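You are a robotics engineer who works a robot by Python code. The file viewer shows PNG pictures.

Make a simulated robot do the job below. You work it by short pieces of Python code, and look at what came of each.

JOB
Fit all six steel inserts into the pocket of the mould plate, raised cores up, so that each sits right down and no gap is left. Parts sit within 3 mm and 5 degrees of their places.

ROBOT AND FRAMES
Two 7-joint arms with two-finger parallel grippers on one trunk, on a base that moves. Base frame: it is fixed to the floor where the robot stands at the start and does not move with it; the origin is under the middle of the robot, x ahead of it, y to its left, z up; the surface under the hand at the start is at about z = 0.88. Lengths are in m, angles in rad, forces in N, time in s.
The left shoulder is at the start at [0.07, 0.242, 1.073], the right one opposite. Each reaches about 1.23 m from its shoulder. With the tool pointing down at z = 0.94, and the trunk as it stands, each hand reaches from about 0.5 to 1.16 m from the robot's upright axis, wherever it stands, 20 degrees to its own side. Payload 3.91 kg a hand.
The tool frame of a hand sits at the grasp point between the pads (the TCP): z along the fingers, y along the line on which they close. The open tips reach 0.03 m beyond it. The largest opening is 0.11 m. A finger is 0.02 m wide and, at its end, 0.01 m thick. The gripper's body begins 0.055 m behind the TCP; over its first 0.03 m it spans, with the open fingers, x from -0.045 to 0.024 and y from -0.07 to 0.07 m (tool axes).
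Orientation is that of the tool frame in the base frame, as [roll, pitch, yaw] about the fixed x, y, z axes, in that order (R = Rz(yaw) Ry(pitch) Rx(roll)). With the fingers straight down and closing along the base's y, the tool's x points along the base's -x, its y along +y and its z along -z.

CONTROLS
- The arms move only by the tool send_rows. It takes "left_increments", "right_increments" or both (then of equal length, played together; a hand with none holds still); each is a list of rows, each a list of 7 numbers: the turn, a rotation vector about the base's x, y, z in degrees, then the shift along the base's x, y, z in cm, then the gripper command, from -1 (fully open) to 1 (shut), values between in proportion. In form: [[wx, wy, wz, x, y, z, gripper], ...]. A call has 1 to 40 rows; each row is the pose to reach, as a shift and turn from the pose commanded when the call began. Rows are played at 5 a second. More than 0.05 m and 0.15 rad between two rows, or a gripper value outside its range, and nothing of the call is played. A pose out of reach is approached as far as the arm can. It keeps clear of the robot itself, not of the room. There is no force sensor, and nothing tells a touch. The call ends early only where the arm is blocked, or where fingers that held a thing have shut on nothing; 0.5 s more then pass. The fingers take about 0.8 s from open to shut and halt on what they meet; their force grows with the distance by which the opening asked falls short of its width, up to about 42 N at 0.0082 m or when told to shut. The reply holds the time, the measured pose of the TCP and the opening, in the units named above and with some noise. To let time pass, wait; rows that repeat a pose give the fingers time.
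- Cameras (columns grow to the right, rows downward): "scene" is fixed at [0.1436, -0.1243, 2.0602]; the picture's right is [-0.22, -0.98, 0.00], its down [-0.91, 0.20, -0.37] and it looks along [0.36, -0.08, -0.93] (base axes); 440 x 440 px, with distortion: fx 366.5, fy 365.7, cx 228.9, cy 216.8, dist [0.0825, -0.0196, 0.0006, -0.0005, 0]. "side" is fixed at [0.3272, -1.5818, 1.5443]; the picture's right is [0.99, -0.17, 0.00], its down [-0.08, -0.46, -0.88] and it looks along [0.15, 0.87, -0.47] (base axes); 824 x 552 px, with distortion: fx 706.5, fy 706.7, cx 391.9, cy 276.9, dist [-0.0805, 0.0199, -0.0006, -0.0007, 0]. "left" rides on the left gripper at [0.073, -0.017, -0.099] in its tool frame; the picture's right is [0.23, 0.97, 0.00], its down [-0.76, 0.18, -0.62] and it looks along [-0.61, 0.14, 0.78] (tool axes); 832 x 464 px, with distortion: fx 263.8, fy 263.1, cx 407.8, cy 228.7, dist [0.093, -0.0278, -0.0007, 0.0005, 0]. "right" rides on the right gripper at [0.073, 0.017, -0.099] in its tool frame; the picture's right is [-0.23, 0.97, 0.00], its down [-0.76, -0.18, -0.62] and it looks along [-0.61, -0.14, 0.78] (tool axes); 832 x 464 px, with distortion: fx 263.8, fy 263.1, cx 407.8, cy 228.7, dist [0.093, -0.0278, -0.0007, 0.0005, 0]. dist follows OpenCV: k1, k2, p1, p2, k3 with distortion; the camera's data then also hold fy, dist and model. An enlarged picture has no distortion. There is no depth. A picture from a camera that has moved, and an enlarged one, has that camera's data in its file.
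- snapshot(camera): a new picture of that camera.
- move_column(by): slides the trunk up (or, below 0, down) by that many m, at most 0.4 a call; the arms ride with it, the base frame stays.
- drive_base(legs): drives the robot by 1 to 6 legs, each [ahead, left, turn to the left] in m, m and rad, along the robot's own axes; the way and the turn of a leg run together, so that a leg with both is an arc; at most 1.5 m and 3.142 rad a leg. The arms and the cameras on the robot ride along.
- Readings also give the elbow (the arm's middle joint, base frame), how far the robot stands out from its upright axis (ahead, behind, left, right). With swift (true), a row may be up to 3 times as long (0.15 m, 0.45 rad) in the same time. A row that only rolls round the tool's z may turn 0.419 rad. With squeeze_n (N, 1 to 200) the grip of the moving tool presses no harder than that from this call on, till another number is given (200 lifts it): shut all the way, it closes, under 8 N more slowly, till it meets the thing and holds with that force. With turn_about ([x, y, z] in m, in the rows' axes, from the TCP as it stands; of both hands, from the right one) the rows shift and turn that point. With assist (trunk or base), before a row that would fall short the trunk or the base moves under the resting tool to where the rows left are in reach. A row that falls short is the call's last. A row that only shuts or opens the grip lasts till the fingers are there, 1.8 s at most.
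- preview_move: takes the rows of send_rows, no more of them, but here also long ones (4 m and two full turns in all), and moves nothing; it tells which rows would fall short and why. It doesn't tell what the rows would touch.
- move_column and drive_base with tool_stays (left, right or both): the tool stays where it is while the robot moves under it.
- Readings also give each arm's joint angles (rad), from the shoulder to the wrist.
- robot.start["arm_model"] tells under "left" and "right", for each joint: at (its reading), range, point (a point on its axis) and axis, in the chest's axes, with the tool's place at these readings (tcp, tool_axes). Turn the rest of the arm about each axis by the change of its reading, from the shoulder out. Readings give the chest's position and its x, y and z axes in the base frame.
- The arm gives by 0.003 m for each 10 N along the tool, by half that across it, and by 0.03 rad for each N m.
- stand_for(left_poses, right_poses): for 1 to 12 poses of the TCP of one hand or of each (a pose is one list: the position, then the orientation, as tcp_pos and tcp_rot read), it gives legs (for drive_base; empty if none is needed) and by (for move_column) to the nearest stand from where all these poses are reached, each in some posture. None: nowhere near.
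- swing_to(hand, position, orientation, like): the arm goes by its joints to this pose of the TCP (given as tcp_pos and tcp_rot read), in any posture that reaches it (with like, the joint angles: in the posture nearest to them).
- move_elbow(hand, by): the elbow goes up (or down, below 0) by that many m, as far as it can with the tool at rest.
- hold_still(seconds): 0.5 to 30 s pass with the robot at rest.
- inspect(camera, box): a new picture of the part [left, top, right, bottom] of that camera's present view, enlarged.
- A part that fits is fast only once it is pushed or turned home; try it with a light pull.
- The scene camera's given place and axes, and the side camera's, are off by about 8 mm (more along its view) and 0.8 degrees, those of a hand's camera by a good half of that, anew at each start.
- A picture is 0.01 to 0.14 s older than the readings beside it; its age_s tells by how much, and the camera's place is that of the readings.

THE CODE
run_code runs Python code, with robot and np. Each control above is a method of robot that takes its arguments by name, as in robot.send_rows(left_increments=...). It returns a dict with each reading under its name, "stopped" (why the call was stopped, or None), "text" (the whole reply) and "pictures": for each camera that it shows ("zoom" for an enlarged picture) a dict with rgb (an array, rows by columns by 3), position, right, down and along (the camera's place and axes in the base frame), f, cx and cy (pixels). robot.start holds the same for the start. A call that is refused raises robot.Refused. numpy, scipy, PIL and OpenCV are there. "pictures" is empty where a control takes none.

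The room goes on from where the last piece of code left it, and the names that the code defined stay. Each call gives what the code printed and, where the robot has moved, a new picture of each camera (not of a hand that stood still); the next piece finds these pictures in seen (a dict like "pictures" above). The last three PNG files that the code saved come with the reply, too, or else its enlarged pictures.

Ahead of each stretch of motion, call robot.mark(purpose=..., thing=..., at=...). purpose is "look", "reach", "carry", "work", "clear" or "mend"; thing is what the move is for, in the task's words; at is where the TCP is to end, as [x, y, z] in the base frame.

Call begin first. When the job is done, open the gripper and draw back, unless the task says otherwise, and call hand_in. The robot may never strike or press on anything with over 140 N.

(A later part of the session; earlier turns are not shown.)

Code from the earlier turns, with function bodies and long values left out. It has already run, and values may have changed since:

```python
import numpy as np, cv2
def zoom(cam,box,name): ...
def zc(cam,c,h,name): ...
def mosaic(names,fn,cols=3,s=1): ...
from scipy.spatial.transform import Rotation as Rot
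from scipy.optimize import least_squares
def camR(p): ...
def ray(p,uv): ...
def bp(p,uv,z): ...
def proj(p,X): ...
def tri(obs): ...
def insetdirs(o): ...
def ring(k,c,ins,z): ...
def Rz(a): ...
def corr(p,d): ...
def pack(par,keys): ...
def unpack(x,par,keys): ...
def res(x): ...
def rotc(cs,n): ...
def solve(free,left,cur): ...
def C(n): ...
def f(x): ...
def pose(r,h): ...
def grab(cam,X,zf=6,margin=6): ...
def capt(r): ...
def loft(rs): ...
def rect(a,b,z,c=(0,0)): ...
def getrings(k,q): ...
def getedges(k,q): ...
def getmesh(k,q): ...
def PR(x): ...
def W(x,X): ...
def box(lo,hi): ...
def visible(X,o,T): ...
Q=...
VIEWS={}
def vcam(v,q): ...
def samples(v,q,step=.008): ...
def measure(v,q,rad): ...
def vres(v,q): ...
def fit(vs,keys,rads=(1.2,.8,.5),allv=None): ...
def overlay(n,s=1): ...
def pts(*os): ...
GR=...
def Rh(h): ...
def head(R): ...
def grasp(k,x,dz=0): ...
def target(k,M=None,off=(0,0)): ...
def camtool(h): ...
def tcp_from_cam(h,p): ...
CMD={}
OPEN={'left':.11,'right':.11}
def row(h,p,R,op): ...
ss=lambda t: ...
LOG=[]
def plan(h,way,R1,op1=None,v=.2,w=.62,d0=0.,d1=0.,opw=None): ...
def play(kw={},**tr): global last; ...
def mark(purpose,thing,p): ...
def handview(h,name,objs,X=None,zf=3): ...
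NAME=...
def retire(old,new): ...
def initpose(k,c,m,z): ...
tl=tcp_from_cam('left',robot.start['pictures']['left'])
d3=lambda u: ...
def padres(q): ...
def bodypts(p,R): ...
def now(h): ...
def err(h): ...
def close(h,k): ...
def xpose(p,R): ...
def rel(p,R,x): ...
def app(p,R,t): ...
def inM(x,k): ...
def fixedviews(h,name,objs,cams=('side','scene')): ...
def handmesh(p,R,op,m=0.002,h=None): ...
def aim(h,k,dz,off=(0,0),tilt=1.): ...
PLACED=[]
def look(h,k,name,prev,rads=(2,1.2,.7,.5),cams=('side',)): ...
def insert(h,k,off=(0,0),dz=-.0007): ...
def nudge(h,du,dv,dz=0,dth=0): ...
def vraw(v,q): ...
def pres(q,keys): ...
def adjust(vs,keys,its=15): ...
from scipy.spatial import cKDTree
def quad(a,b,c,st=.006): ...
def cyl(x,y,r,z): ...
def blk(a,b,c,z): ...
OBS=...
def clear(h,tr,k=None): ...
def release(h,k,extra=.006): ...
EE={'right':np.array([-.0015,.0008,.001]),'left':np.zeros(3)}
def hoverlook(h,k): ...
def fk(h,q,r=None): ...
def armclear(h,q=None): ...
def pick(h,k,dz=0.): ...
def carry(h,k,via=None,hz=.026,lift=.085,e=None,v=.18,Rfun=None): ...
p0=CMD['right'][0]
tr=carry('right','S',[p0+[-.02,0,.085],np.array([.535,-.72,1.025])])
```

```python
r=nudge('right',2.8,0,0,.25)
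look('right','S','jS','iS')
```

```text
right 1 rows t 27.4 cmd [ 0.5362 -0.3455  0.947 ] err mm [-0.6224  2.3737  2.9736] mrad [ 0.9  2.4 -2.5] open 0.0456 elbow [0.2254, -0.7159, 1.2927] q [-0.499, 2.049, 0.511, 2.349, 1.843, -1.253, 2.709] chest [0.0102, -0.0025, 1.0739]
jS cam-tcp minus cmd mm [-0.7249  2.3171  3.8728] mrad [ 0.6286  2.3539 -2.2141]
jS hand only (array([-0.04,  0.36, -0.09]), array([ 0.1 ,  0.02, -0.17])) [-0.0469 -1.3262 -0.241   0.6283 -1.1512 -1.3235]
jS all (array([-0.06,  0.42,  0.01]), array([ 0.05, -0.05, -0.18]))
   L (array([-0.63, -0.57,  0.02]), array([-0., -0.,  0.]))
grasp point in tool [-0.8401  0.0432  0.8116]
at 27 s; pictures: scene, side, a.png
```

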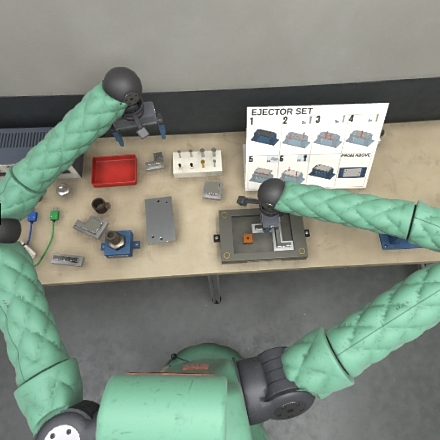

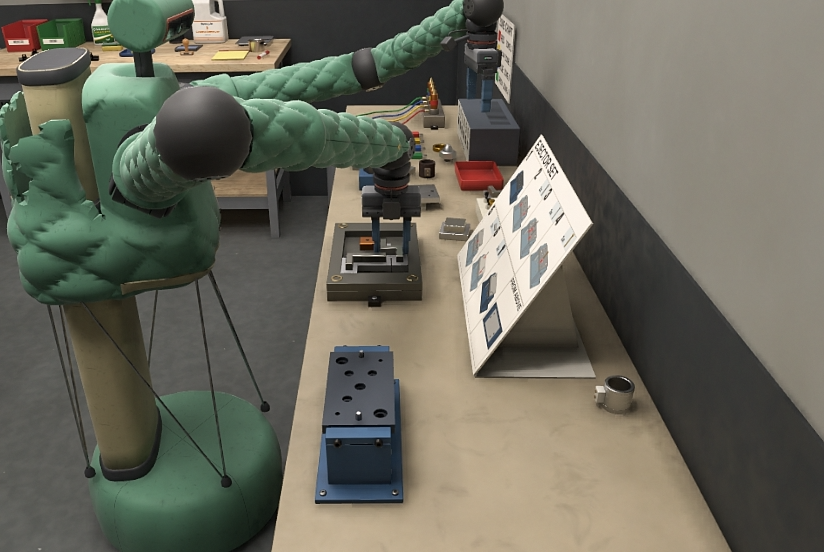

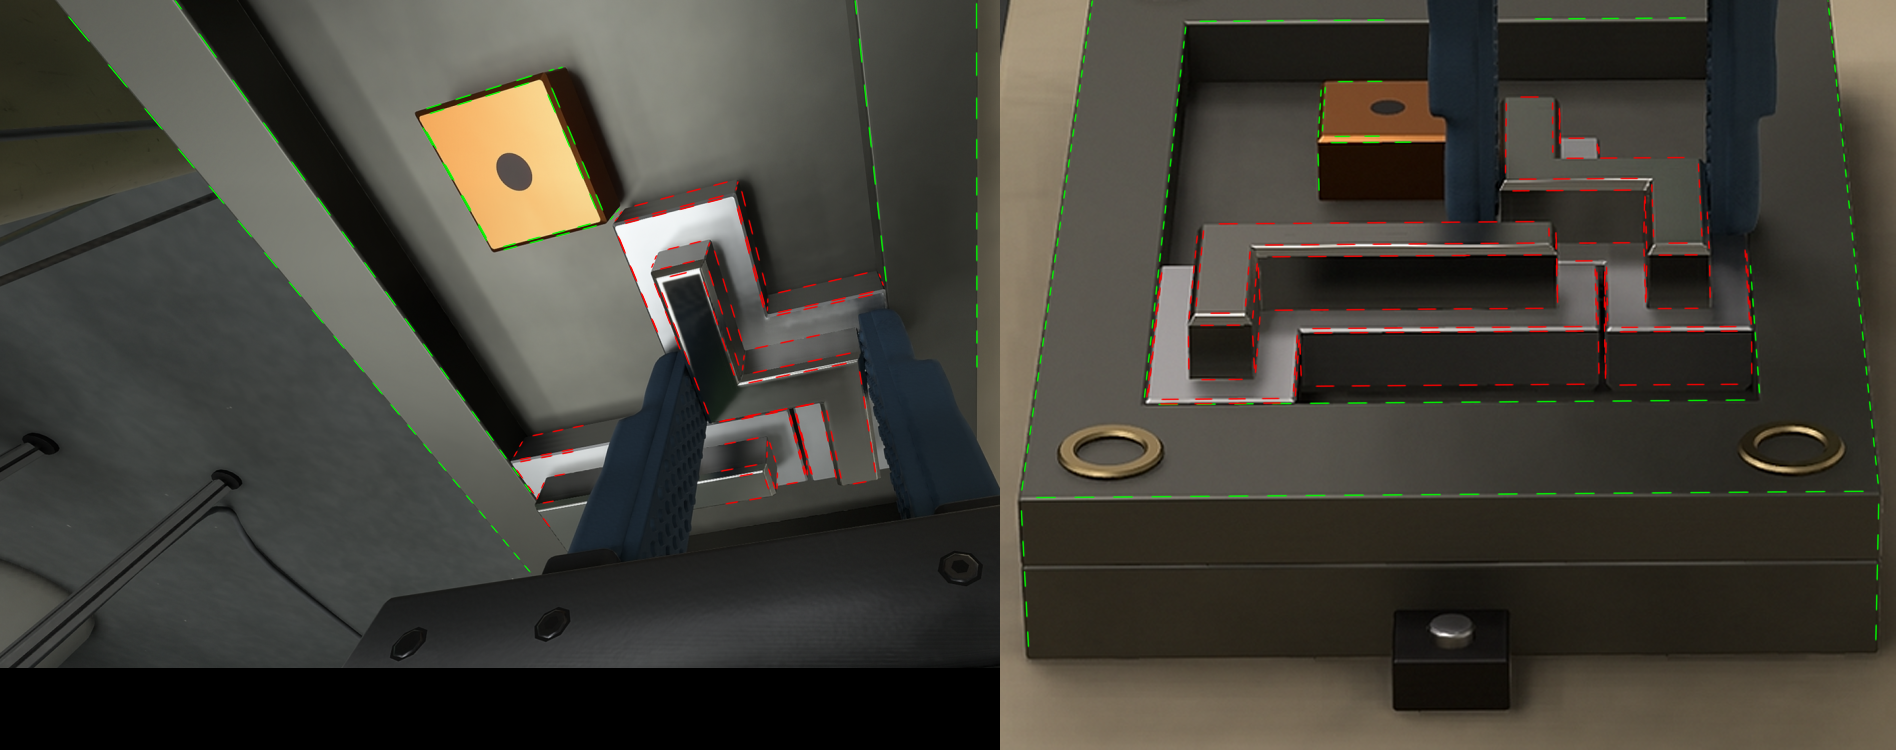

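```python
release('right','S',.008)
p,R=grasp('O',Q['O0'],.035);p=p-EE['right'];p0=CMD['right'][0]
tr=plan('right',[p0+[0,0,.03],p0+[0,0,.06],p+[0,0,.05],p],R,.068,v=.16,d0=.022,d1=.01)
assert clear('right',tr)>.015
mark('reach',NAME['O'],grasp('O',Q['O0'])[0]);r=play(right=tr);print(armclear('right'))
hoverlook('right','O')
```

```text
right 1 rows t 28.6 cmd [ 0.5362 -0.3455  0.947 ] err mm [-0.7224  0.7737  1.7736] mrad [ 1.2  4.4 -2.5] open 0.0537 elbow [0.2239, -0.7133, 1.2874] q [-0.501, 2.049, 0.51, 2.349, 1.84, -1.251, 2.709] chest [0.0101, -0.0029, 1.0739]
clearance {'board': 0.05, 'pins': 0.05, 'rack': 0.043}
right 16 rows t 32.3 cmd [ 0.7061 -0.1993  0.9609] err mm [-2.5884  1.7883  2.5812] mrad [ 4.  -2.5  3. ] open 0.0678 elbow [0.4138, -0.578, 1.3205] q [-0.892, 2.414, 0.885, 1.99, 1.955, -1.211, 1.368] chest [0.0099, -0.0011, 1.0736]
{'board': 0.141}
hO cam-tcp minus cmd mm [-1.3193  0.3108  2.7491] mrad [ 4.0523 -2.1202  0.9046]
moved by [ 0.1308 -1.0419  0.0069 -0.0024  0.0085 -3.3733] n obs 121
at 32 s; pictures: scene, right, side, a.png
```

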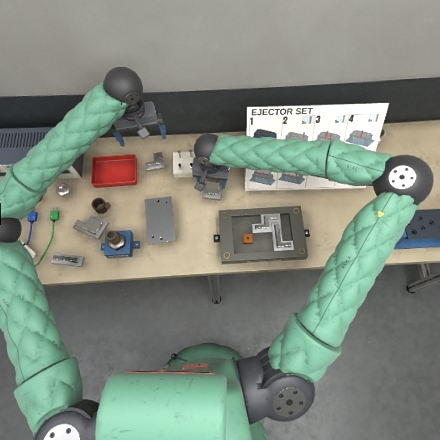

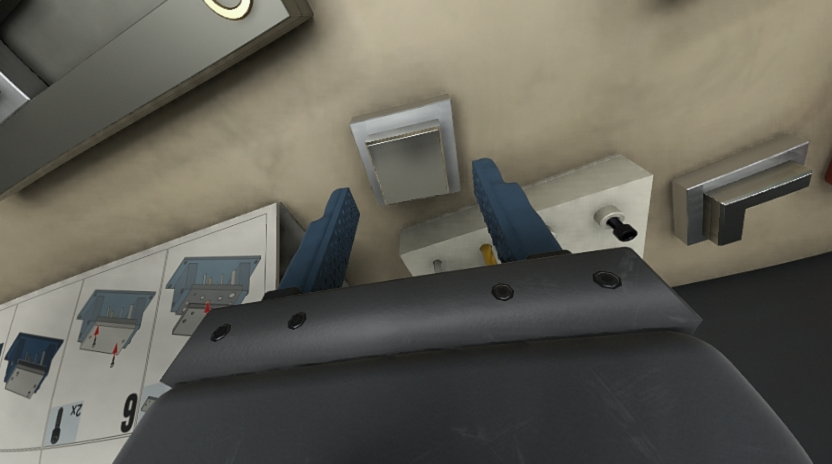

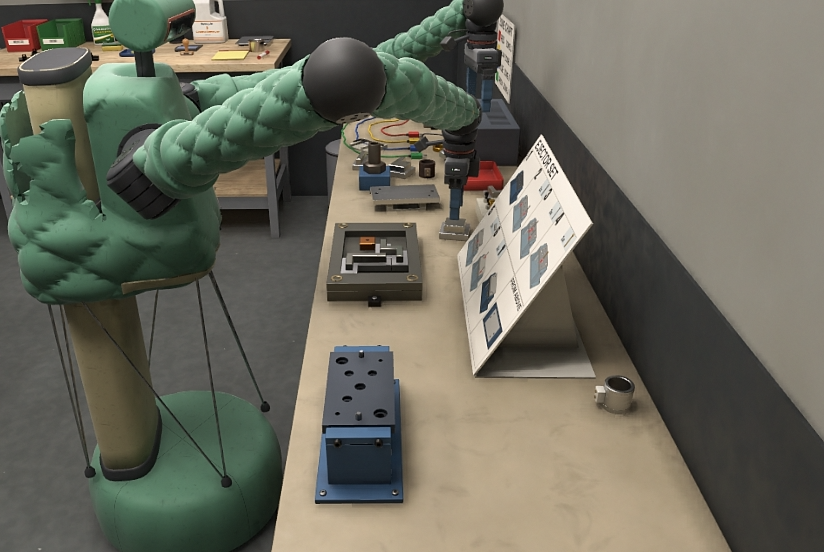

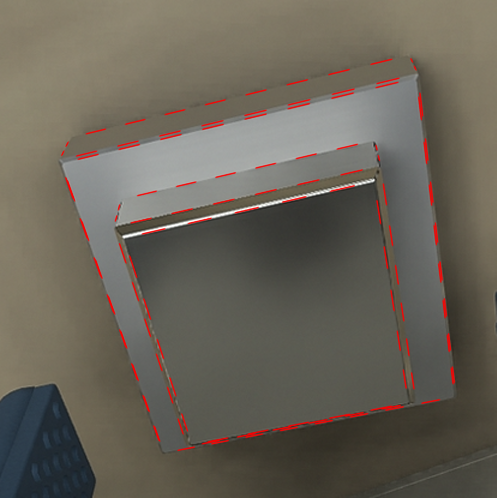

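```python
def pick(h,k,dz=0.):
    pn,Rn=VIEWS['h'+k]['tcp'];p,R=grasp(k,Q[k+'0x'],dz);pc=CMD[h][0]+p-pn
    zt=(pn[2]+last[h+'_tcp_pos'][2])/2;pc[2]=CMD[h][0][2]+p[2]-zt
    rv=Rot.from_matrix(R@Rn.T).as_rotvec();rv[:2]*=.5;Rc=Rot.from_rotvec(rv).as_matrix()@CMD[h][1]
    tr=plan(h,[pc+[0,0,.022],pc],Rc,GR[k][2]+.016,v=.07,d1=.012);assert clear(h,tr)>.008
    r=play(**{h:tr});assert not r['stopped'];print('arm',armclear(h))
    Q[k+'0y']=Q[k+'0x'].copy();handview(h,'g'+k,[k+'0y']);fit(['g'+k],[k+'0y'],(3,2,1,.6))
    p,R=grasp(k,Q[k+'0y']);pn,Rn=VIEWS['g'+k]['tcp'];d=Rn.T@(p-pn)*1000;n=len(VIEWS['g'+k]['obs'][k+'0y'][0]);print('grasp point in tool mm',d,head(R)-head(Rn),n)
    mosaic([overlay('g'+k,1.2)],'a.png',1)
    assert (np.abs(d)<[4,2.5,2]).all() and n>40
    Q[k+'h']=Q[k+'0y'].copy();close(h,k)
def pv(h,tr):
    t=robot.preview_move(**{h+'_increments':[row(h,*a) for a in tr]})['text'];print(t);return t.startswith('every row')
pick('right','O')
tr=carry('right','O',e=np.array([-.002,.0008,.0028]),hz=.024)
assert clear('right',tr,'O')>.012 and pv('right',tr)
r=play(right=tr)
look('right','O','pO','gO',(3,2,1.2,.7,.5))
```

```text
clearance {'board': 0.039, 'pins': 0.027, 'rack': 0.042}
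right 5 rows t 33.6 cmd [ 0.7053 -0.1998  0.9253] err mm [-0.8386  1.2413  1.9394] mrad [-1.6  2.4 -0.8] open 0.0616 elbow [0.426, -0.5758, 1.3123] q [-0.925, 2.428, 0.852, 1.995, 1.916, -1.166, 1.393] chest [0.0101, -0.0007, 1.0736]
arm {'board': 0.125, 'pins': 0.144}
gO cam-tcp minus cmd mm [-0.8832  1.7297  2.4118] mrad [-3.1684  1.2313 -1.5152]
grasp point in tool mm [ 0.7029 -1.1588 -0.2599] 0.24313352457576798 87
right 1 rows t 35.1 cmd [ 0.7053 -0.1998  0.9253] err mm [-0.8386  1.7413  2.3394] mrad [-1.2  3.3  1.2] open 0.0454 elbow [0.426, -0.5758, 1.3123] q [-0.925, 2.428, 0.852, 1.995, 1.92, -1.166, 1.389] chest [0.0103, -0.0018, 1.0728]
clearance {'board': 0.042, 'pins': 0.032, 'rack': 0.024}
every row is in reach
right 13 rows t 38.1 cmd [ 0.4772 -0.3181  0.971 ] err mm [-1.3744  0.465   1.5824] mrad [-0.2 -4.  -5.1] open 0.0454 elbow [0.2116, -0.7404, 1.2265] q [-0.627, 1.918, 0.787, 2.477, 1.834, -1.429, 1.278] chest [0.0099, -0.004, 1.0744]
pO cam-tcp minus cmd mm [-2.8183  0.9693  1.3023] mrad [-1.5618 -2.5242 -3.3138]
pO hand only (array([-2.19,  1.2 , 22.97]), array([0.25, 0.04, 0.02])) [ 1.7558  1.2269  1.1602 -1.9083 -0.1788 -1.4587]
pO all (array([-1.93,  1.4 , 22.96]), array([ 0.3 ,  0.09, -0.07]))
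   L (array([-0.18, -0.3 , -0.01]), array([-0.  , -0.  , -0.33]))
   S (array([ 0.59,  0.45, -0.07]), array([ 0.  , -0.  , -0.33]))
grasp point in tool [-1.3805  0.8698 -0.7187]
at 38 s; pictures: scene, right, side, a.png
```

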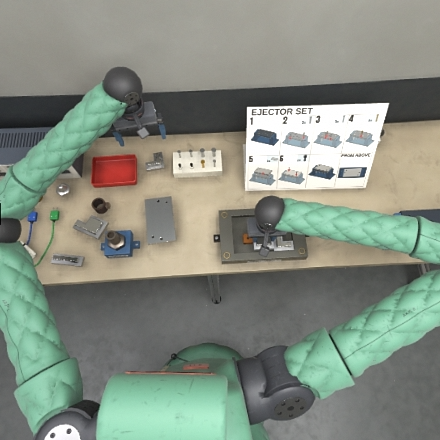

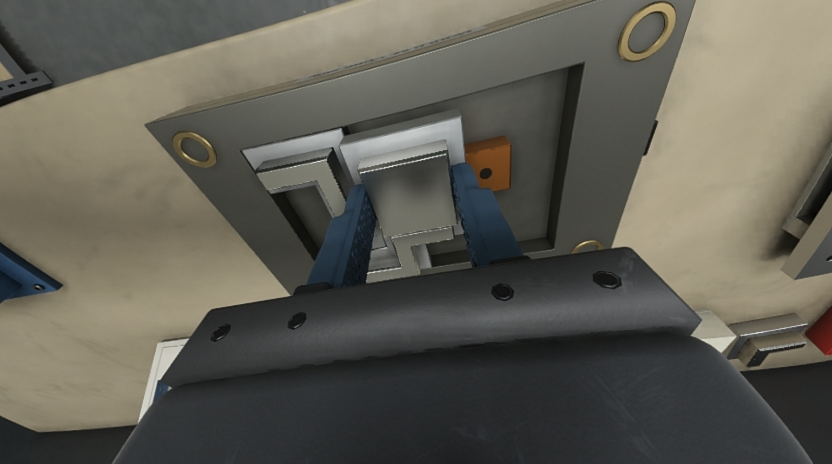

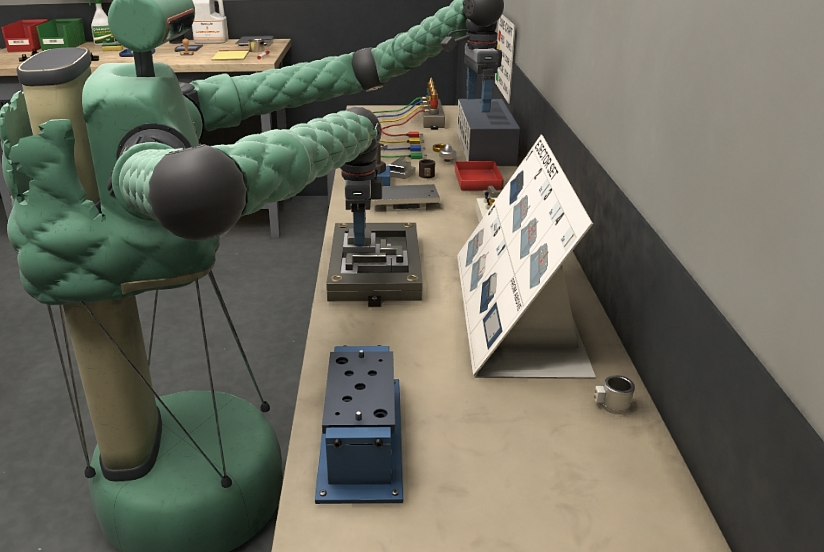

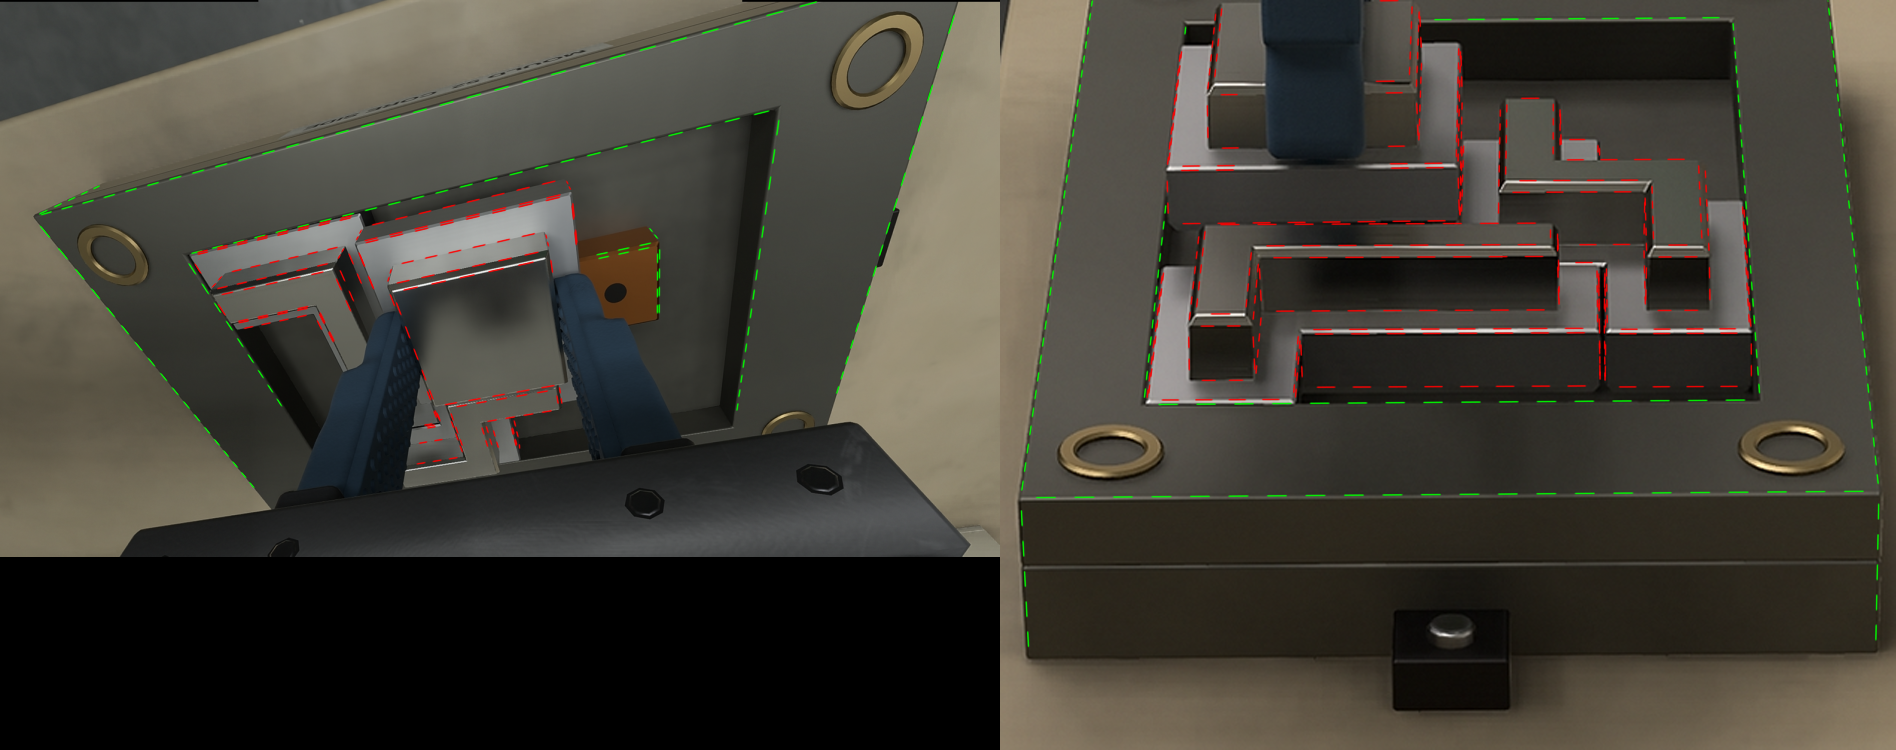

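```python
def insert(h,k,off=(0,0),dz=-.0007):
    p,R=aim(h,k,dz,off,.7);H=CMD[h][0][2]-p[2];top=.016-dz
    zs=[H-(H-top)*.25,H-(H-top)*.55,H-(H-top)*.9,top-.003,top-.007,top-.0115,.0015,0]
    return play(**{h:[(p+[0,0,z],R,OPEN[h]) for z in zs]})
r=insert('right','O',(.0002,.0001))
look('right','O','iO','pO')
```

```text
right 8 rows t 39.9 cmd [ 0.4757 -0.3199  0.9474] err mm [-1.1648  1.7477  3.4499] mrad [ 1.4 -0.8 -2.3] open 0.0454 elbow [0.2175, -0.7429, 1.2216] q [-0.651, 1.915, 0.756, 2.485, 1.789, -1.401, 1.281] chest [0.01, -0.004, 1.0744]
iO cam-tcp minus cmd mm [-0.1029  0.5855  3.326 ] mrad [ 0.338  -1.8729 -3.166 ]
iO hand only (array([-0.27,  0.1 ,  1.2 ]), array([ 0.05,  0.01, -0.05])) [ 1.112  -0.4114 -0.3976  0.279   0.9377  0.5231]
iO all (array([-0.42, -0.37,  2.13]), array([-0.16,  0.09,  0.19]))
   L (array([-0.13, -0.27,  0.03]), array([-0.  , -0.  , -0.26]))
   S (array([0.63, 0.47, 0.02]), array([-0.  ,  0.  , -0.37]))
grasp point in tool [ 1.6914  1.3968 -1.5327]
at 40 s; pictures: scene, right, side, a.png
```

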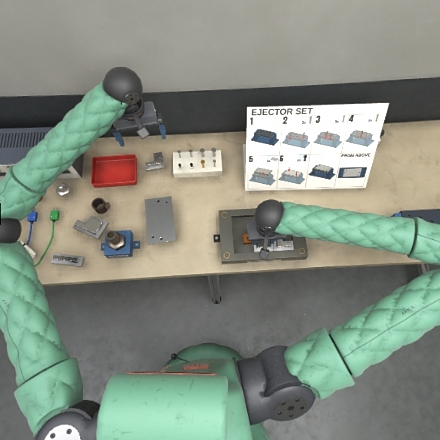

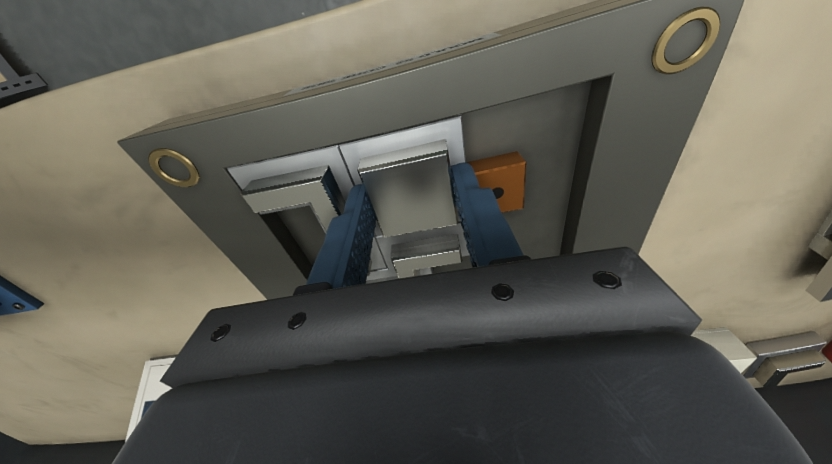

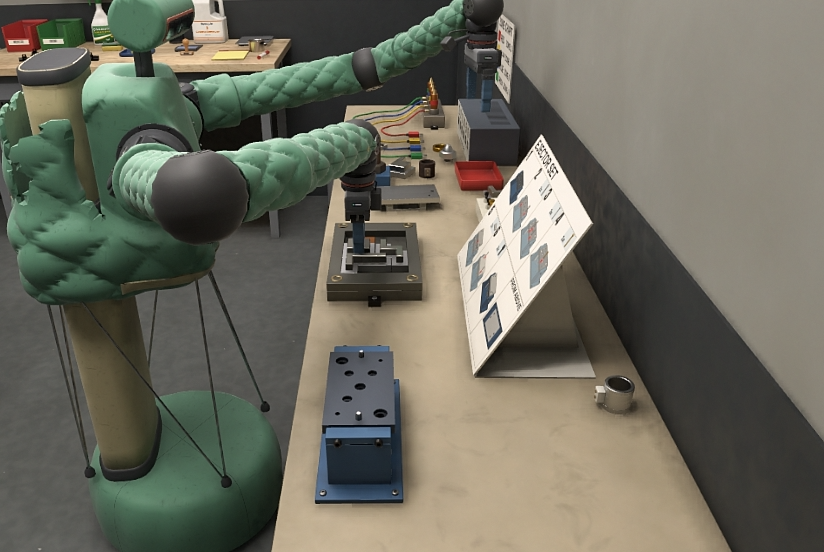

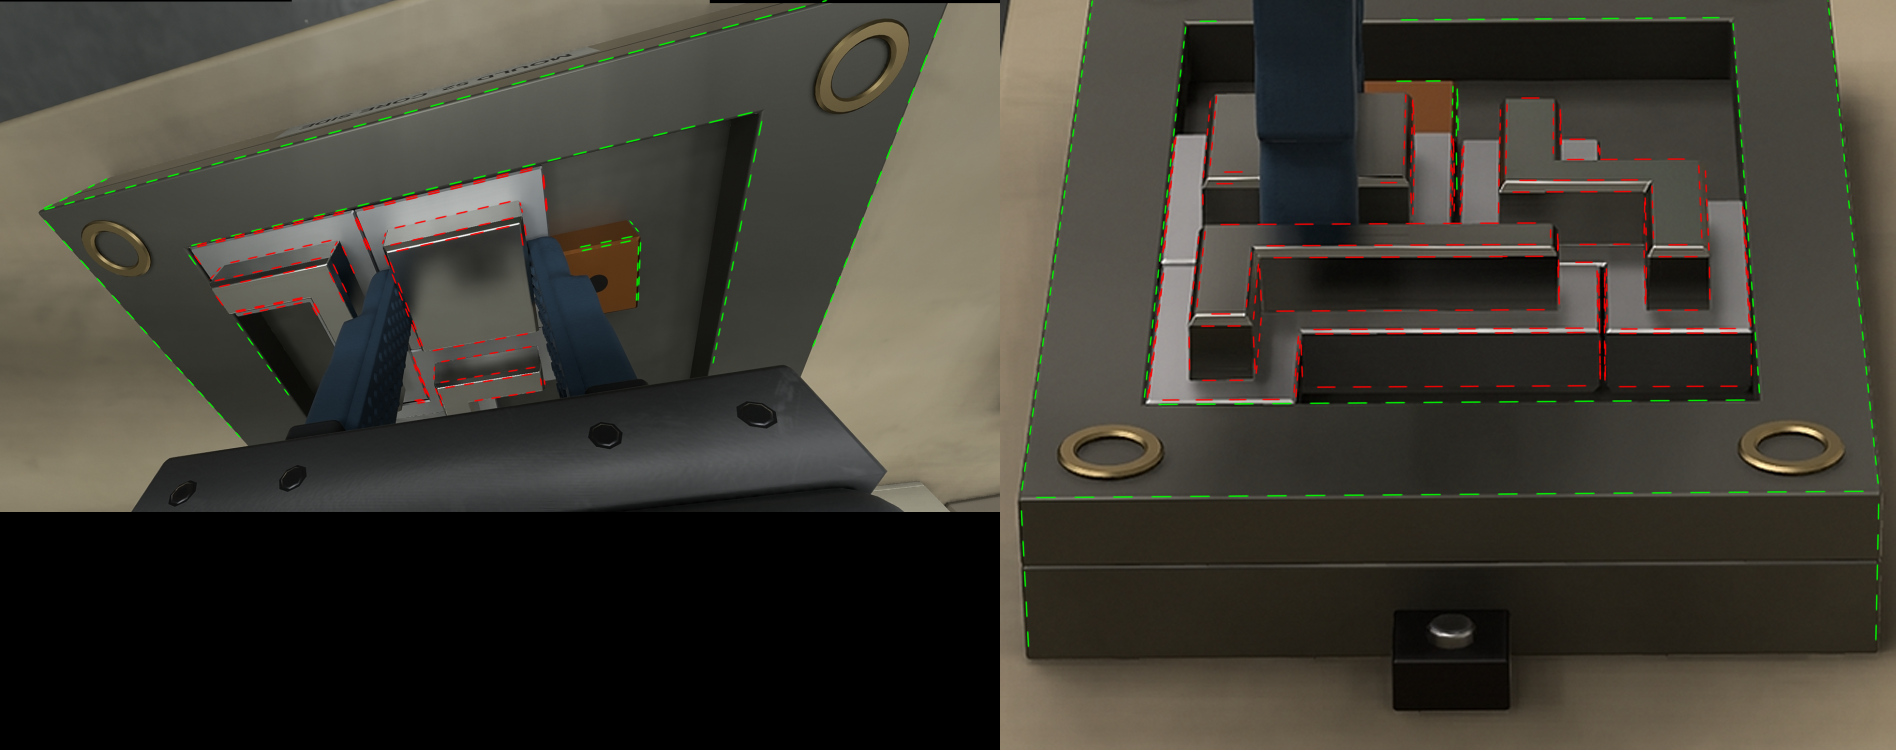

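```python
r=nudge('right',0,0,-2.5)
release('right','O',.006);PLACED.pop()
look('right','O','jO','iO',(2.5,1.5,1,.6))
Q['Op']=Q['Oh'].copy();Q['Op'][2:5]=[Q['M0'][2],0,0];PLACED.append('O')
```

```text
right 1 rows t 40.2 cmd [ 0.4757 -0.3199  0.9449] err mm [-0.0649  0.9476  4.5499] mrad [-0.6 -0.5 -0.3] open 0.0454 elbow [0.2182, -0.7412, 1.222] q [-0.653, 1.916, 0.754, 2.485, 1.787, -1.401, 1.281] chest [0.0098, -0.004, 1.0745]
right 1 rows t 41.0 cmd [ 0.4757 -0.3199  0.9449] err mm [-1.0649  1.8476  3.6499] mrad [-1.9 -2.3 -2.3] open 0.0517 elbow [0.2163, -0.741, 1.223] q [-0.654, 1.918, 0.752, 2.485, 1.785, -1.398, 1.281] chest [0.0097, -0.0038, 1.0724]
jO cam-tcp minus cmd mm [-2.4431  2.5845  2.7681] mrad [-2.0021 -1.5213  0.1779]
jO hand only (array([-0.36, -0.46,  0.03]), array([ 0.07, -0.04,  0.23])) [ 0.597   0.727   0.0169 -1.7496 -0.1123  0.377 ]
jO all (array([-0.36, -0.51,  0.04]), array([-0.03, -0.04,  0.2 ]))
   L (array([-0.15, -0.28,  0.01]), array([-0.  , -0.  , -0.32]))
   S (array([ 0.64,  0.4 , -0.06]), array([ 0.  , -0.  , -0.22]))
grasp point in tool [-0.7206 -0.1971 -2.4999]
at 41 s; pictures: scene, right, side, a.png
```

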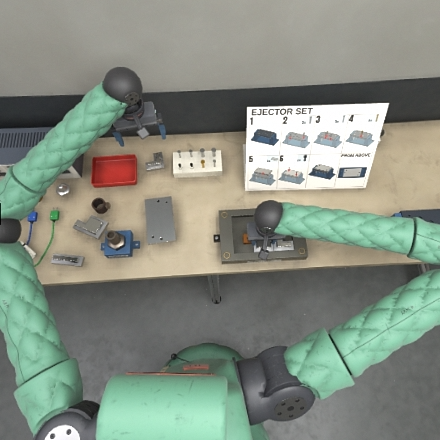

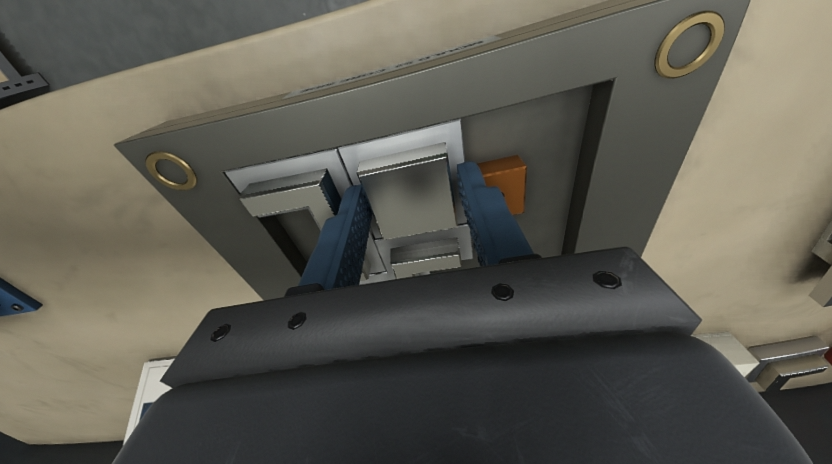

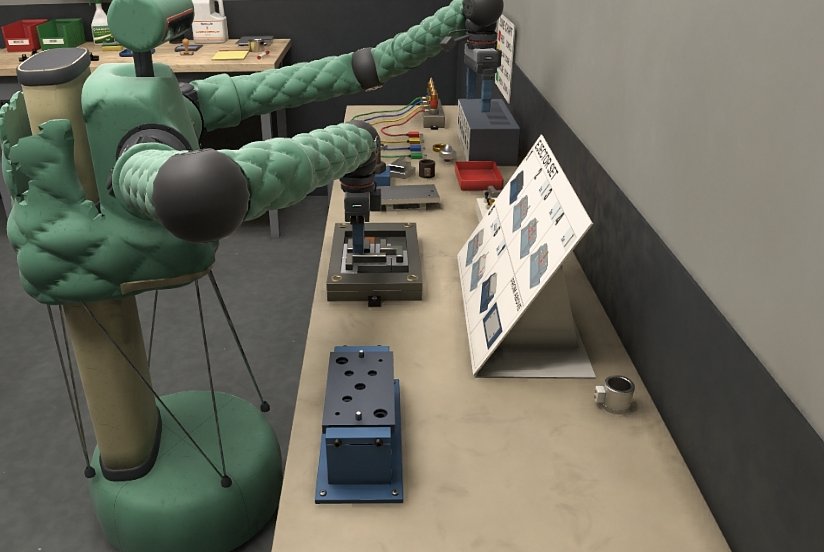

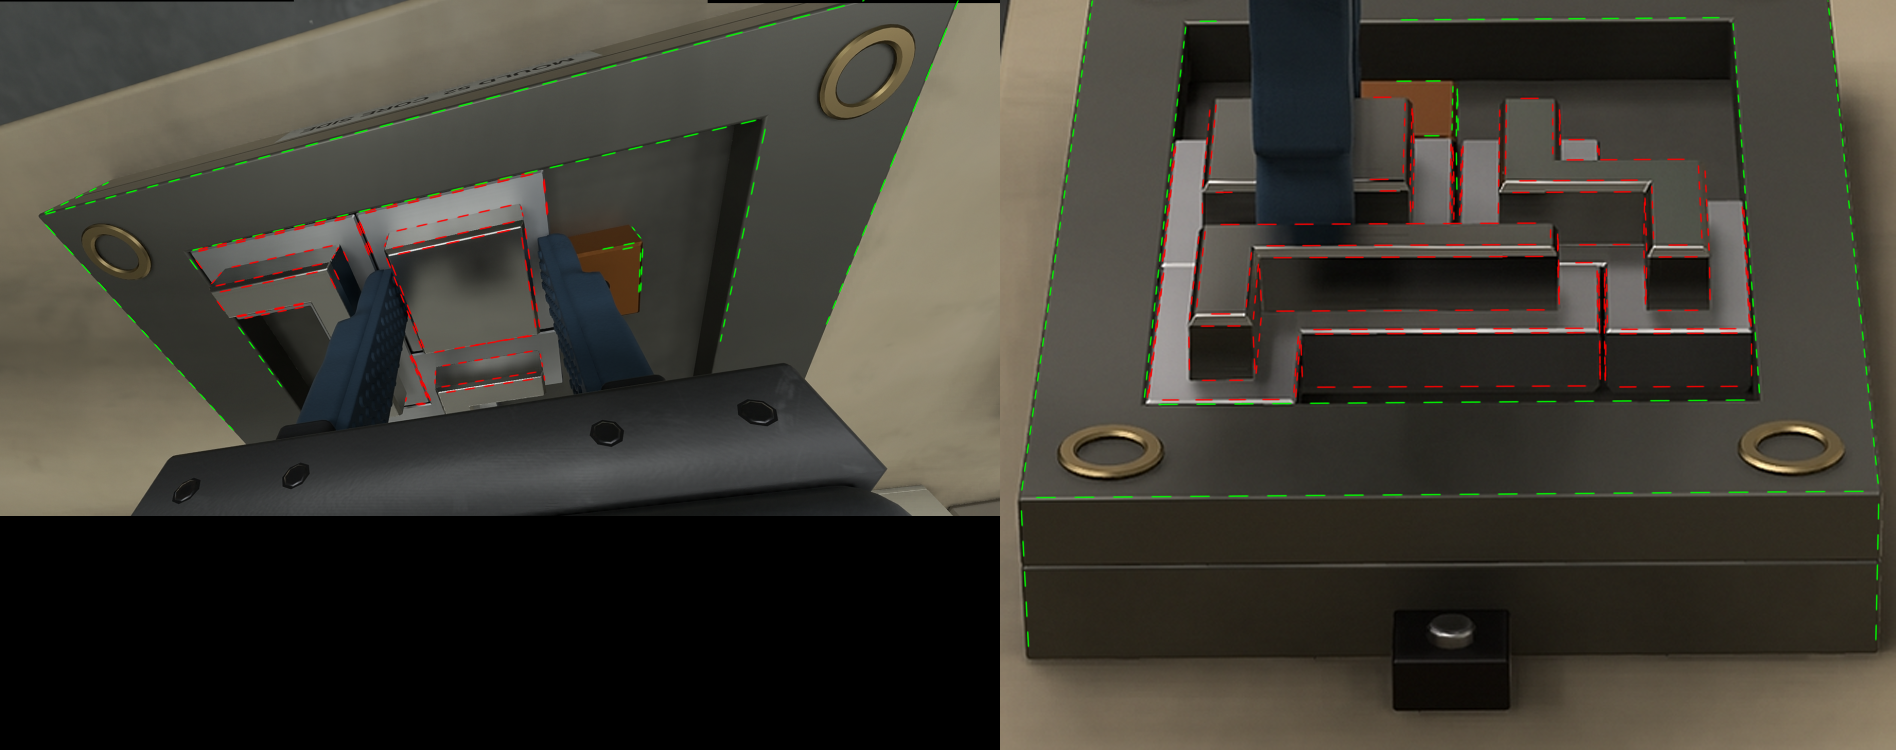

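```python
OBS['ctrl']=cKDTree(blk((.85,.24),(1.0,.215),(.89,.50),1.01))
p0=CMD['right'][0];park=np.array([.57,-.66,1.13])
trr=plan('right',[p0+[0,0,.04],p0+[0,0,.12],park],CMD['right'][1],.11,v=.18,d0=.05)
p,R=grasp('V',Q['V0'],.035)
trl=plan('left',[p+[0,0,.09],p],R,.04,v=.11,d1=.01,opw=(0,.04))
assert clear('right',trr)>.02 and clear('left',trl)>.015
mark('reach',NAME['V'],grasp('V',Q['V0'])[0]);r=play(right=trr,left=trl);print(armclear('left'))
hoverlook('left','V')
```

```text
clearance {}
clearance {'pins': 0.034, 'rack': 0.027, 'tray': 0.054}
right 15 rows t 45.2 cmd [ 0.57 -0.66  1.13] err mm [-0.9  0.4  1. ] mrad [-3.8 -2.   3.7] open 0.1087 elbow [0.1175, -0.7782, 1.1262] q [-0.375, 1.646, 0.819, 1.847, 1.761, -1.97, 0.51] chest [0.01, -0.0045, 1.0735]
left 15 rows t 45.2 cmd [ 0.8655 -0.0343  0.9629] err mm [-2.8678  1.6583  0.1827] mrad [1.6 2.  2.8] open 0.0398 elbow [0.5881, 0.3935, 1.1061] q [1.627, 0.349, -1.485, 1.433, 1.604, -1.676, 1.079] chest [0.01, -0.0045, 1.0735]
{'ctrl': 0.125}
hV cam-tcp minus cmd mm [-3.1878  0.3473  1.572 ] mrad [2.026  0.6023 1.0639]
moved by [-0.6857 -0.5701 -0.0064  0.0003  0.0062  1.7988] n obs 136
at 45 s; pictures: scene, right, left, side, a.png
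```

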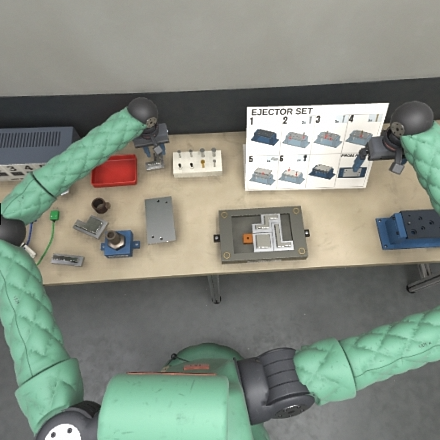

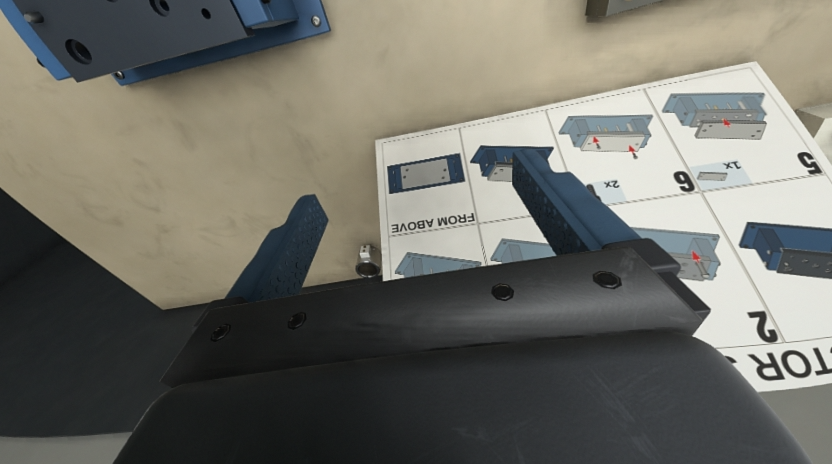

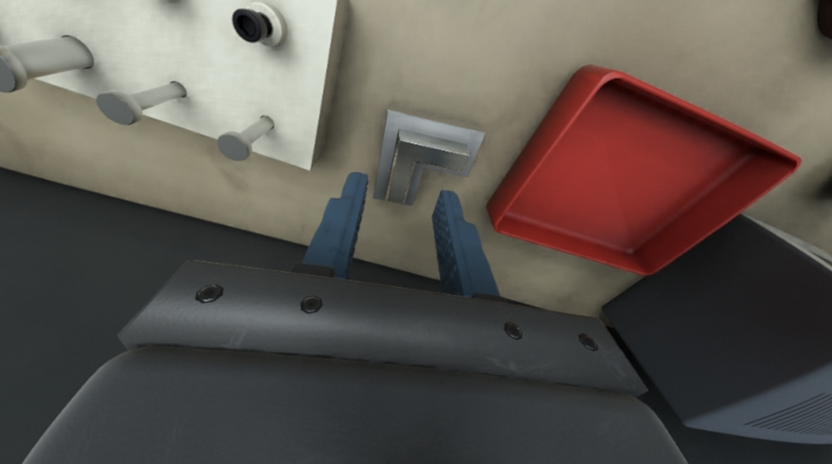

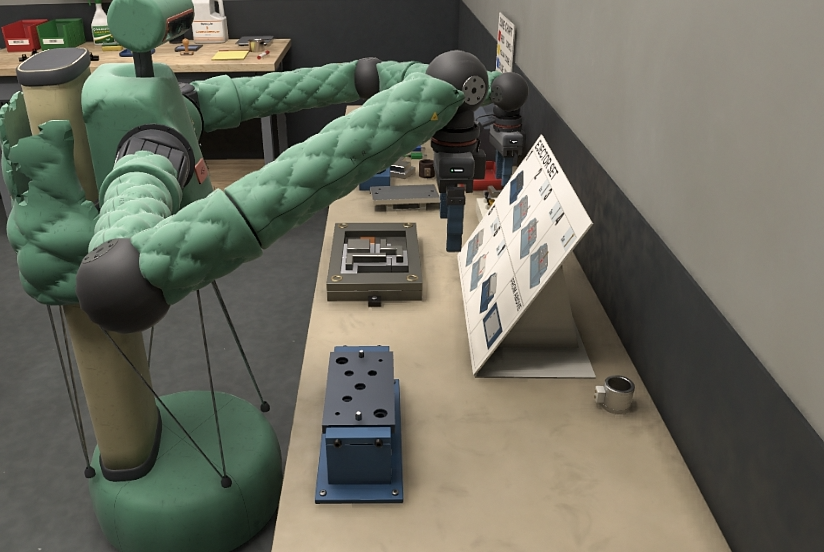

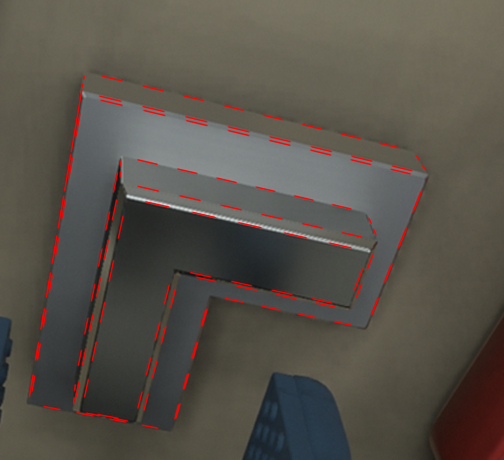

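```python
def ik(h,p,R,q0,ez):
    rg=np.array(robot.start['arm_model'][h]['range'])
    def f(q):
        Pn,Rr=fk(h,q);return np.r_[Pn[-1]-p-[-.009,.003,.008],Rot.from_matrix(Rr@R.T).as_rotvec()*.3,(Pn[3][2]-ez)*.3]
    s=least_squares(f,np.clip(q0,rg[:,0]+1e-3,rg[:,1]-1e-3),bounds=rg.T);return s.x,np.abs(s.fun).max()
for k in 'VIP':
    for ez in(1.0,1.05,1.1,1.15,1.2):
        q,e=ik('left',*grasp(k,target(k)),np.array(last['left_joint angles']),ez);print(k,ez,np.round(q,2),round(e,4),fk('left',q)[0][3],armclear('left',q))
GR['V']=((1.5,1.17),-90,.0136)
pick('left','V')
```

```text
V 1.0 [ 1.41 -0.01 -1.31  1.98  1.53 -1.88  0.23] 0.0 [0.6063 0.2009 1.    ] {'nozzle': -0.033, 'heater': 0.064, 'plate': 0.068}
V 1.05 [ 1.51  0.01 -1.38  1.98  1.59 -1.77  0.23] 0.0 [0.6116 0.2126 1.05  ] {'nozzle': 0.012, 'heater': 0.099, 'plate': 0.107}
V 1.1 [ 1.61  0.03 -1.46  1.98  1.65 -1.66  0.23] 0.0 [0.6119 0.2202 1.1   ] {'nozzle': 0.057, 'heater': 0.142, 'plate': 0.145}
V 1.15 [ 1.71  0.04 -1.53  1.98  1.71 -1.56  0.22] 0.0 [0.6074 0.2241 1.15  ] {'nozzle': 0.1}
V 1.2 [ 1.81  0.04 -1.61  1.98  1.78 -1.45  0.2 ] 0.0 [0.5979 0.2241 1.2   ] {'nozzle': 0.143}
I 1.0 [ 1.41 -0.26 -1.3   1.6   1.41 -1.88  1.66] 0.0 [0.5795 0.0699 1.    ] {'nozzle': -0.018, 'heater': 0.118, 'plate': 0.022}
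I 1.05 [ 1.51 -0.23 -1.38  1.6   1.52 -1.77  1.67] 0.0 [0.588  0.0813 1.05  ] {'nozzle': 0.002, 'heater': 0.135, 'plate': 0.073}
I 1.1 [ 1.61 -0.22 -1.47  1.6   1.62 -1.66  1.67] 0.0 [0.5901 0.0884 1.1   ] {'nozzle': 0.045, 'plate': 0.123}
I 1.15 [ 1.72 -0.21 -1.55  1.6   1.71 -1.56  1.66] 0.0 [0.5861 0.0915 1.15  ] {'nozzle': 0.09}
I 1.2 [ 1.82 -0.22 -1.63  1.6   1.81 -1.45  1.64] 0.0 [0.5759 0.0904 1.2   ] {'nozzle': 0.135}
P 1.0 [ 1.41 -0.01 -1.29  1.82  1.48 -1.88  0.06] 0.0 [0.6065 0.2031 1.    ] {'nozzle': -0.028, 'heater': 0.064, 'plate': 0.068}
P 1.05 [ 1.51  0.02 -1.38  1.82  1.56 -1.77  0.07] 0.0 [0.6118 0.2151 1.05  ] {'nozzle': 0.015, 'heater': 0.099, 'plate': 0.107}
P 1.1 [ 1.61  0.03 -1.47  1.82  1.64 -1.66  0.07] 0.0 [0.612  0.2226 1.1   ] {'nozzle': 0.059, 'heater': 0.143, 'plate': 0.146}
P 1.15 [ 1.71  0.04 -1.55  1.82  1.71 -1.56  0.06] 0.0 [0.6074 0.2256 1.15  ] {'nozzle': 0.101}
P 1.2 [ 1.81  0.04 -1.64  1.82  1.79 -1.45  0.04] 0.0 [0.5979 0.2241 1.2   ] {'nozzle': 0.144}
clearance {'pins': 0.027, 'rack': 0.024, 'tray': 0.052}
left 5 rows t 46.5 cmd [ 0.8689 -0.0352  0.927 ] err mm [-1.8494  0.4659  1.5665] mrad [3.6 4.3 2.1] open 0.0298 elbow [0.5914, 0.3907, 1.0891] q [1.59, 0.346, -1.496, 1.428, 1.573, -1.651, 1.075] chest [0.0101, -0.0046, 1.0735]
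arm {'nozzle': 0.142, 'heater': 0.135, 'pins': 0.142, 'ctrl': 0.105}
gV cam-tcp minus cmd mm [-3.265   1.7754  3.6754] mrad [4.4851 3.7118 1.3811]
grasp point in tool mm [0.1271 0.4826 2.7998] 0.015270459623877741 96
Traceback (most recent call last):
  File "code30", line 11, in <module>
    pick('left','V')
    ~~~~^^^^^^^^^^^^
  File "code26", line 11, in pick
    assert (np.abs(d)<[4,2.5,2]).all() and n>40
           ^^^^^^^^^^^^^^^^^^^^^^^^^^^^^^^^^^^^
AssertionError
at 47 s; pictures: scene, left, side, a.png
```

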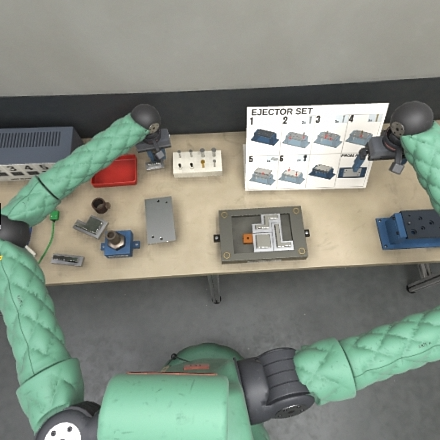

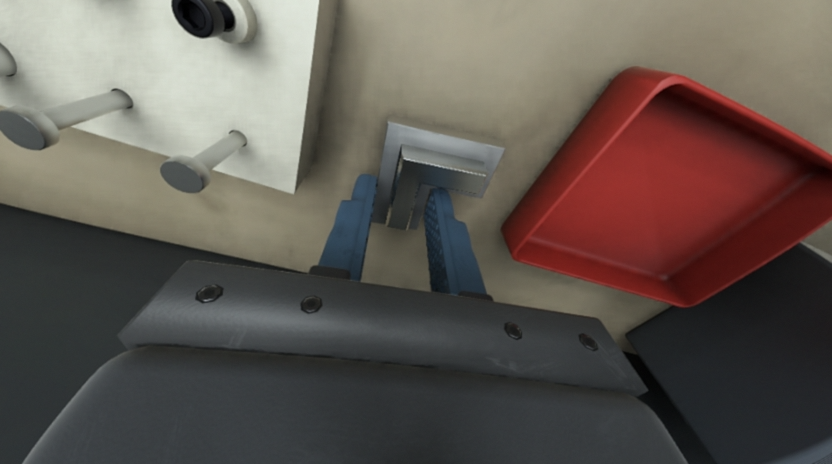

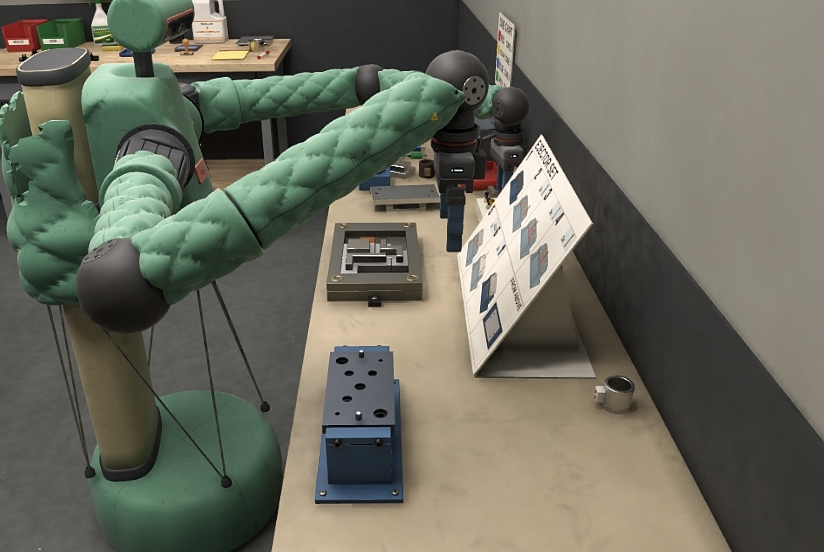

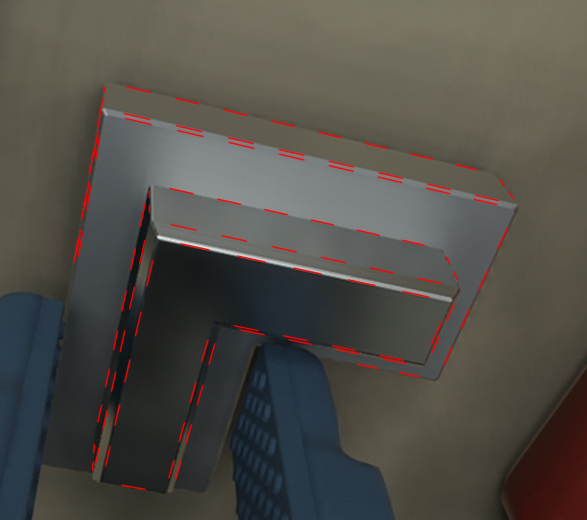

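```python
def inhand(k):
    Q[k+'h']=Q[k+'0y'].copy();v=VIEWS['g'+k];v['objs']=[k+'h'];fit(['g'+k],[k+'h'],(1.5,1,.6,.5))
    pn,Rn=v['tcp'];d=Rn.T@(grasp(k,Q[k+'h'])[0]-pn)*1000;print('grasp point in tool (free z)',d);return d
inhand('V')
def simq(h,q,path):
    q=np.array(q,float);P0,R0=fk(h,q);off=P0[-1]-path[0][0];dR=R0@path[0][1].T;out=[]
    for p,R,*_ in path[1:]:
        for it in range(4):
            Pn,Rr=fk(h,q);e=np.r_[p+off-Pn[-1],Rot.from_matrix(dR@R@Rr.T).as_rotvec()];J=np.zeros((6,7))
            for j in range(7):
                a=q.copy();a[j]+=1e-6;P2,R2=fk(h,a);J[:,j]=np.r_[P2[-1]-Pn[-1],Rot.from_matrix(R2@Rr.T).as_rotvec()]/1e-6
            q=q+np.linalg.pinv(J)@e*(.5 if it<2 else 1)
        out.append(q)
    return out
qs=simq('left',robot.start['left_joint angles'],[(tl[0],Rh(np.pi))]+trl);print(qs[-1],fk('left',qs[-1])[0][3])
qs=simq('right',LOG[-3][0]['right_joint angles'],[LOG[-3][1]['right']]+trr);print(qs[-1],fk('right',qs[-1])[0][3])
EE['left']=np.array([-.0025,.001,.002]);p0=CMD['left'][0]
viaV=[p0+[0,0,.11],np.array([.74,-.06,1.035])]
tr=carry('left','V',viaV,hz=.024);clear('left',tr,'V')
for q in simq('left',last['left_joint angles'],[CMD['left']]+tr)[::3]:print(q,fk('left',q)[0][3],armclear('left',q))
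```

```text
grasp point in tool (free z) [0.0378 0.5696 3.0689]
[ 1.4845  0.3206 -1.2726  1.4299  1.4424 -1.8189  1.0706] [0.5944 0.3789 1.04  ]
[-0.3982  1.645   0.8402  1.8436  1.7609 -1.9695  0.5135] [ 0.1201 -0.7802  1.1268]
clearance {'pins': 0.033, 'rack': 0.034, 'plate': 0.063, 'tray': 0.033}
[ 1.601   0.3448 -1.4899  1.4253  1.5817 -1.6622  1.0744] [0.5922 0.39   1.093 ] {'nozzle': 0.147, 'heater': 0.143, 'ctrl': 0.111}
[ 1.6822  0.339  -1.4419  1.428   1.6483 -1.7466  0.9919] [0.5895 0.3872 1.1371] {}
[ 1.683   0.3709 -1.4128  1.6359  1.6856 -1.7594  0.8714] [0.5844 0.4039 1.138 ] {}
[ 1.6745  0.3435 -1.3924  1.7586  1.7042 -1.76    0.6834] [0.5891 0.3898 1.1349] {}
[ 1.6664  0.2854 -1.3748  1.8411  1.7165 -1.7597  0.4804] [0.5971 0.3594 1.132 ] {'nozzle': 0.136}
[ 1.66    0.1977 -1.361   1.9005  1.7249 -1.757   0.2937] [0.6056 0.3127 1.1298] {'nozzle': 0.117}
[ 1.6577  0.0687 -1.3582  1.942   1.7286 -1.7435  0.2025] [0.6103 0.243  1.1291] {'nozzle': 0.095}
[ 1.6217  0.0208 -1.4085  1.9671  1.6774 -1.7036  0.2289] [0.6115 0.2167 1.1078] {'nozzle': 0.066, 'heater': 0.149}
at 47 s; pictures: none, as the robot has not moved
```

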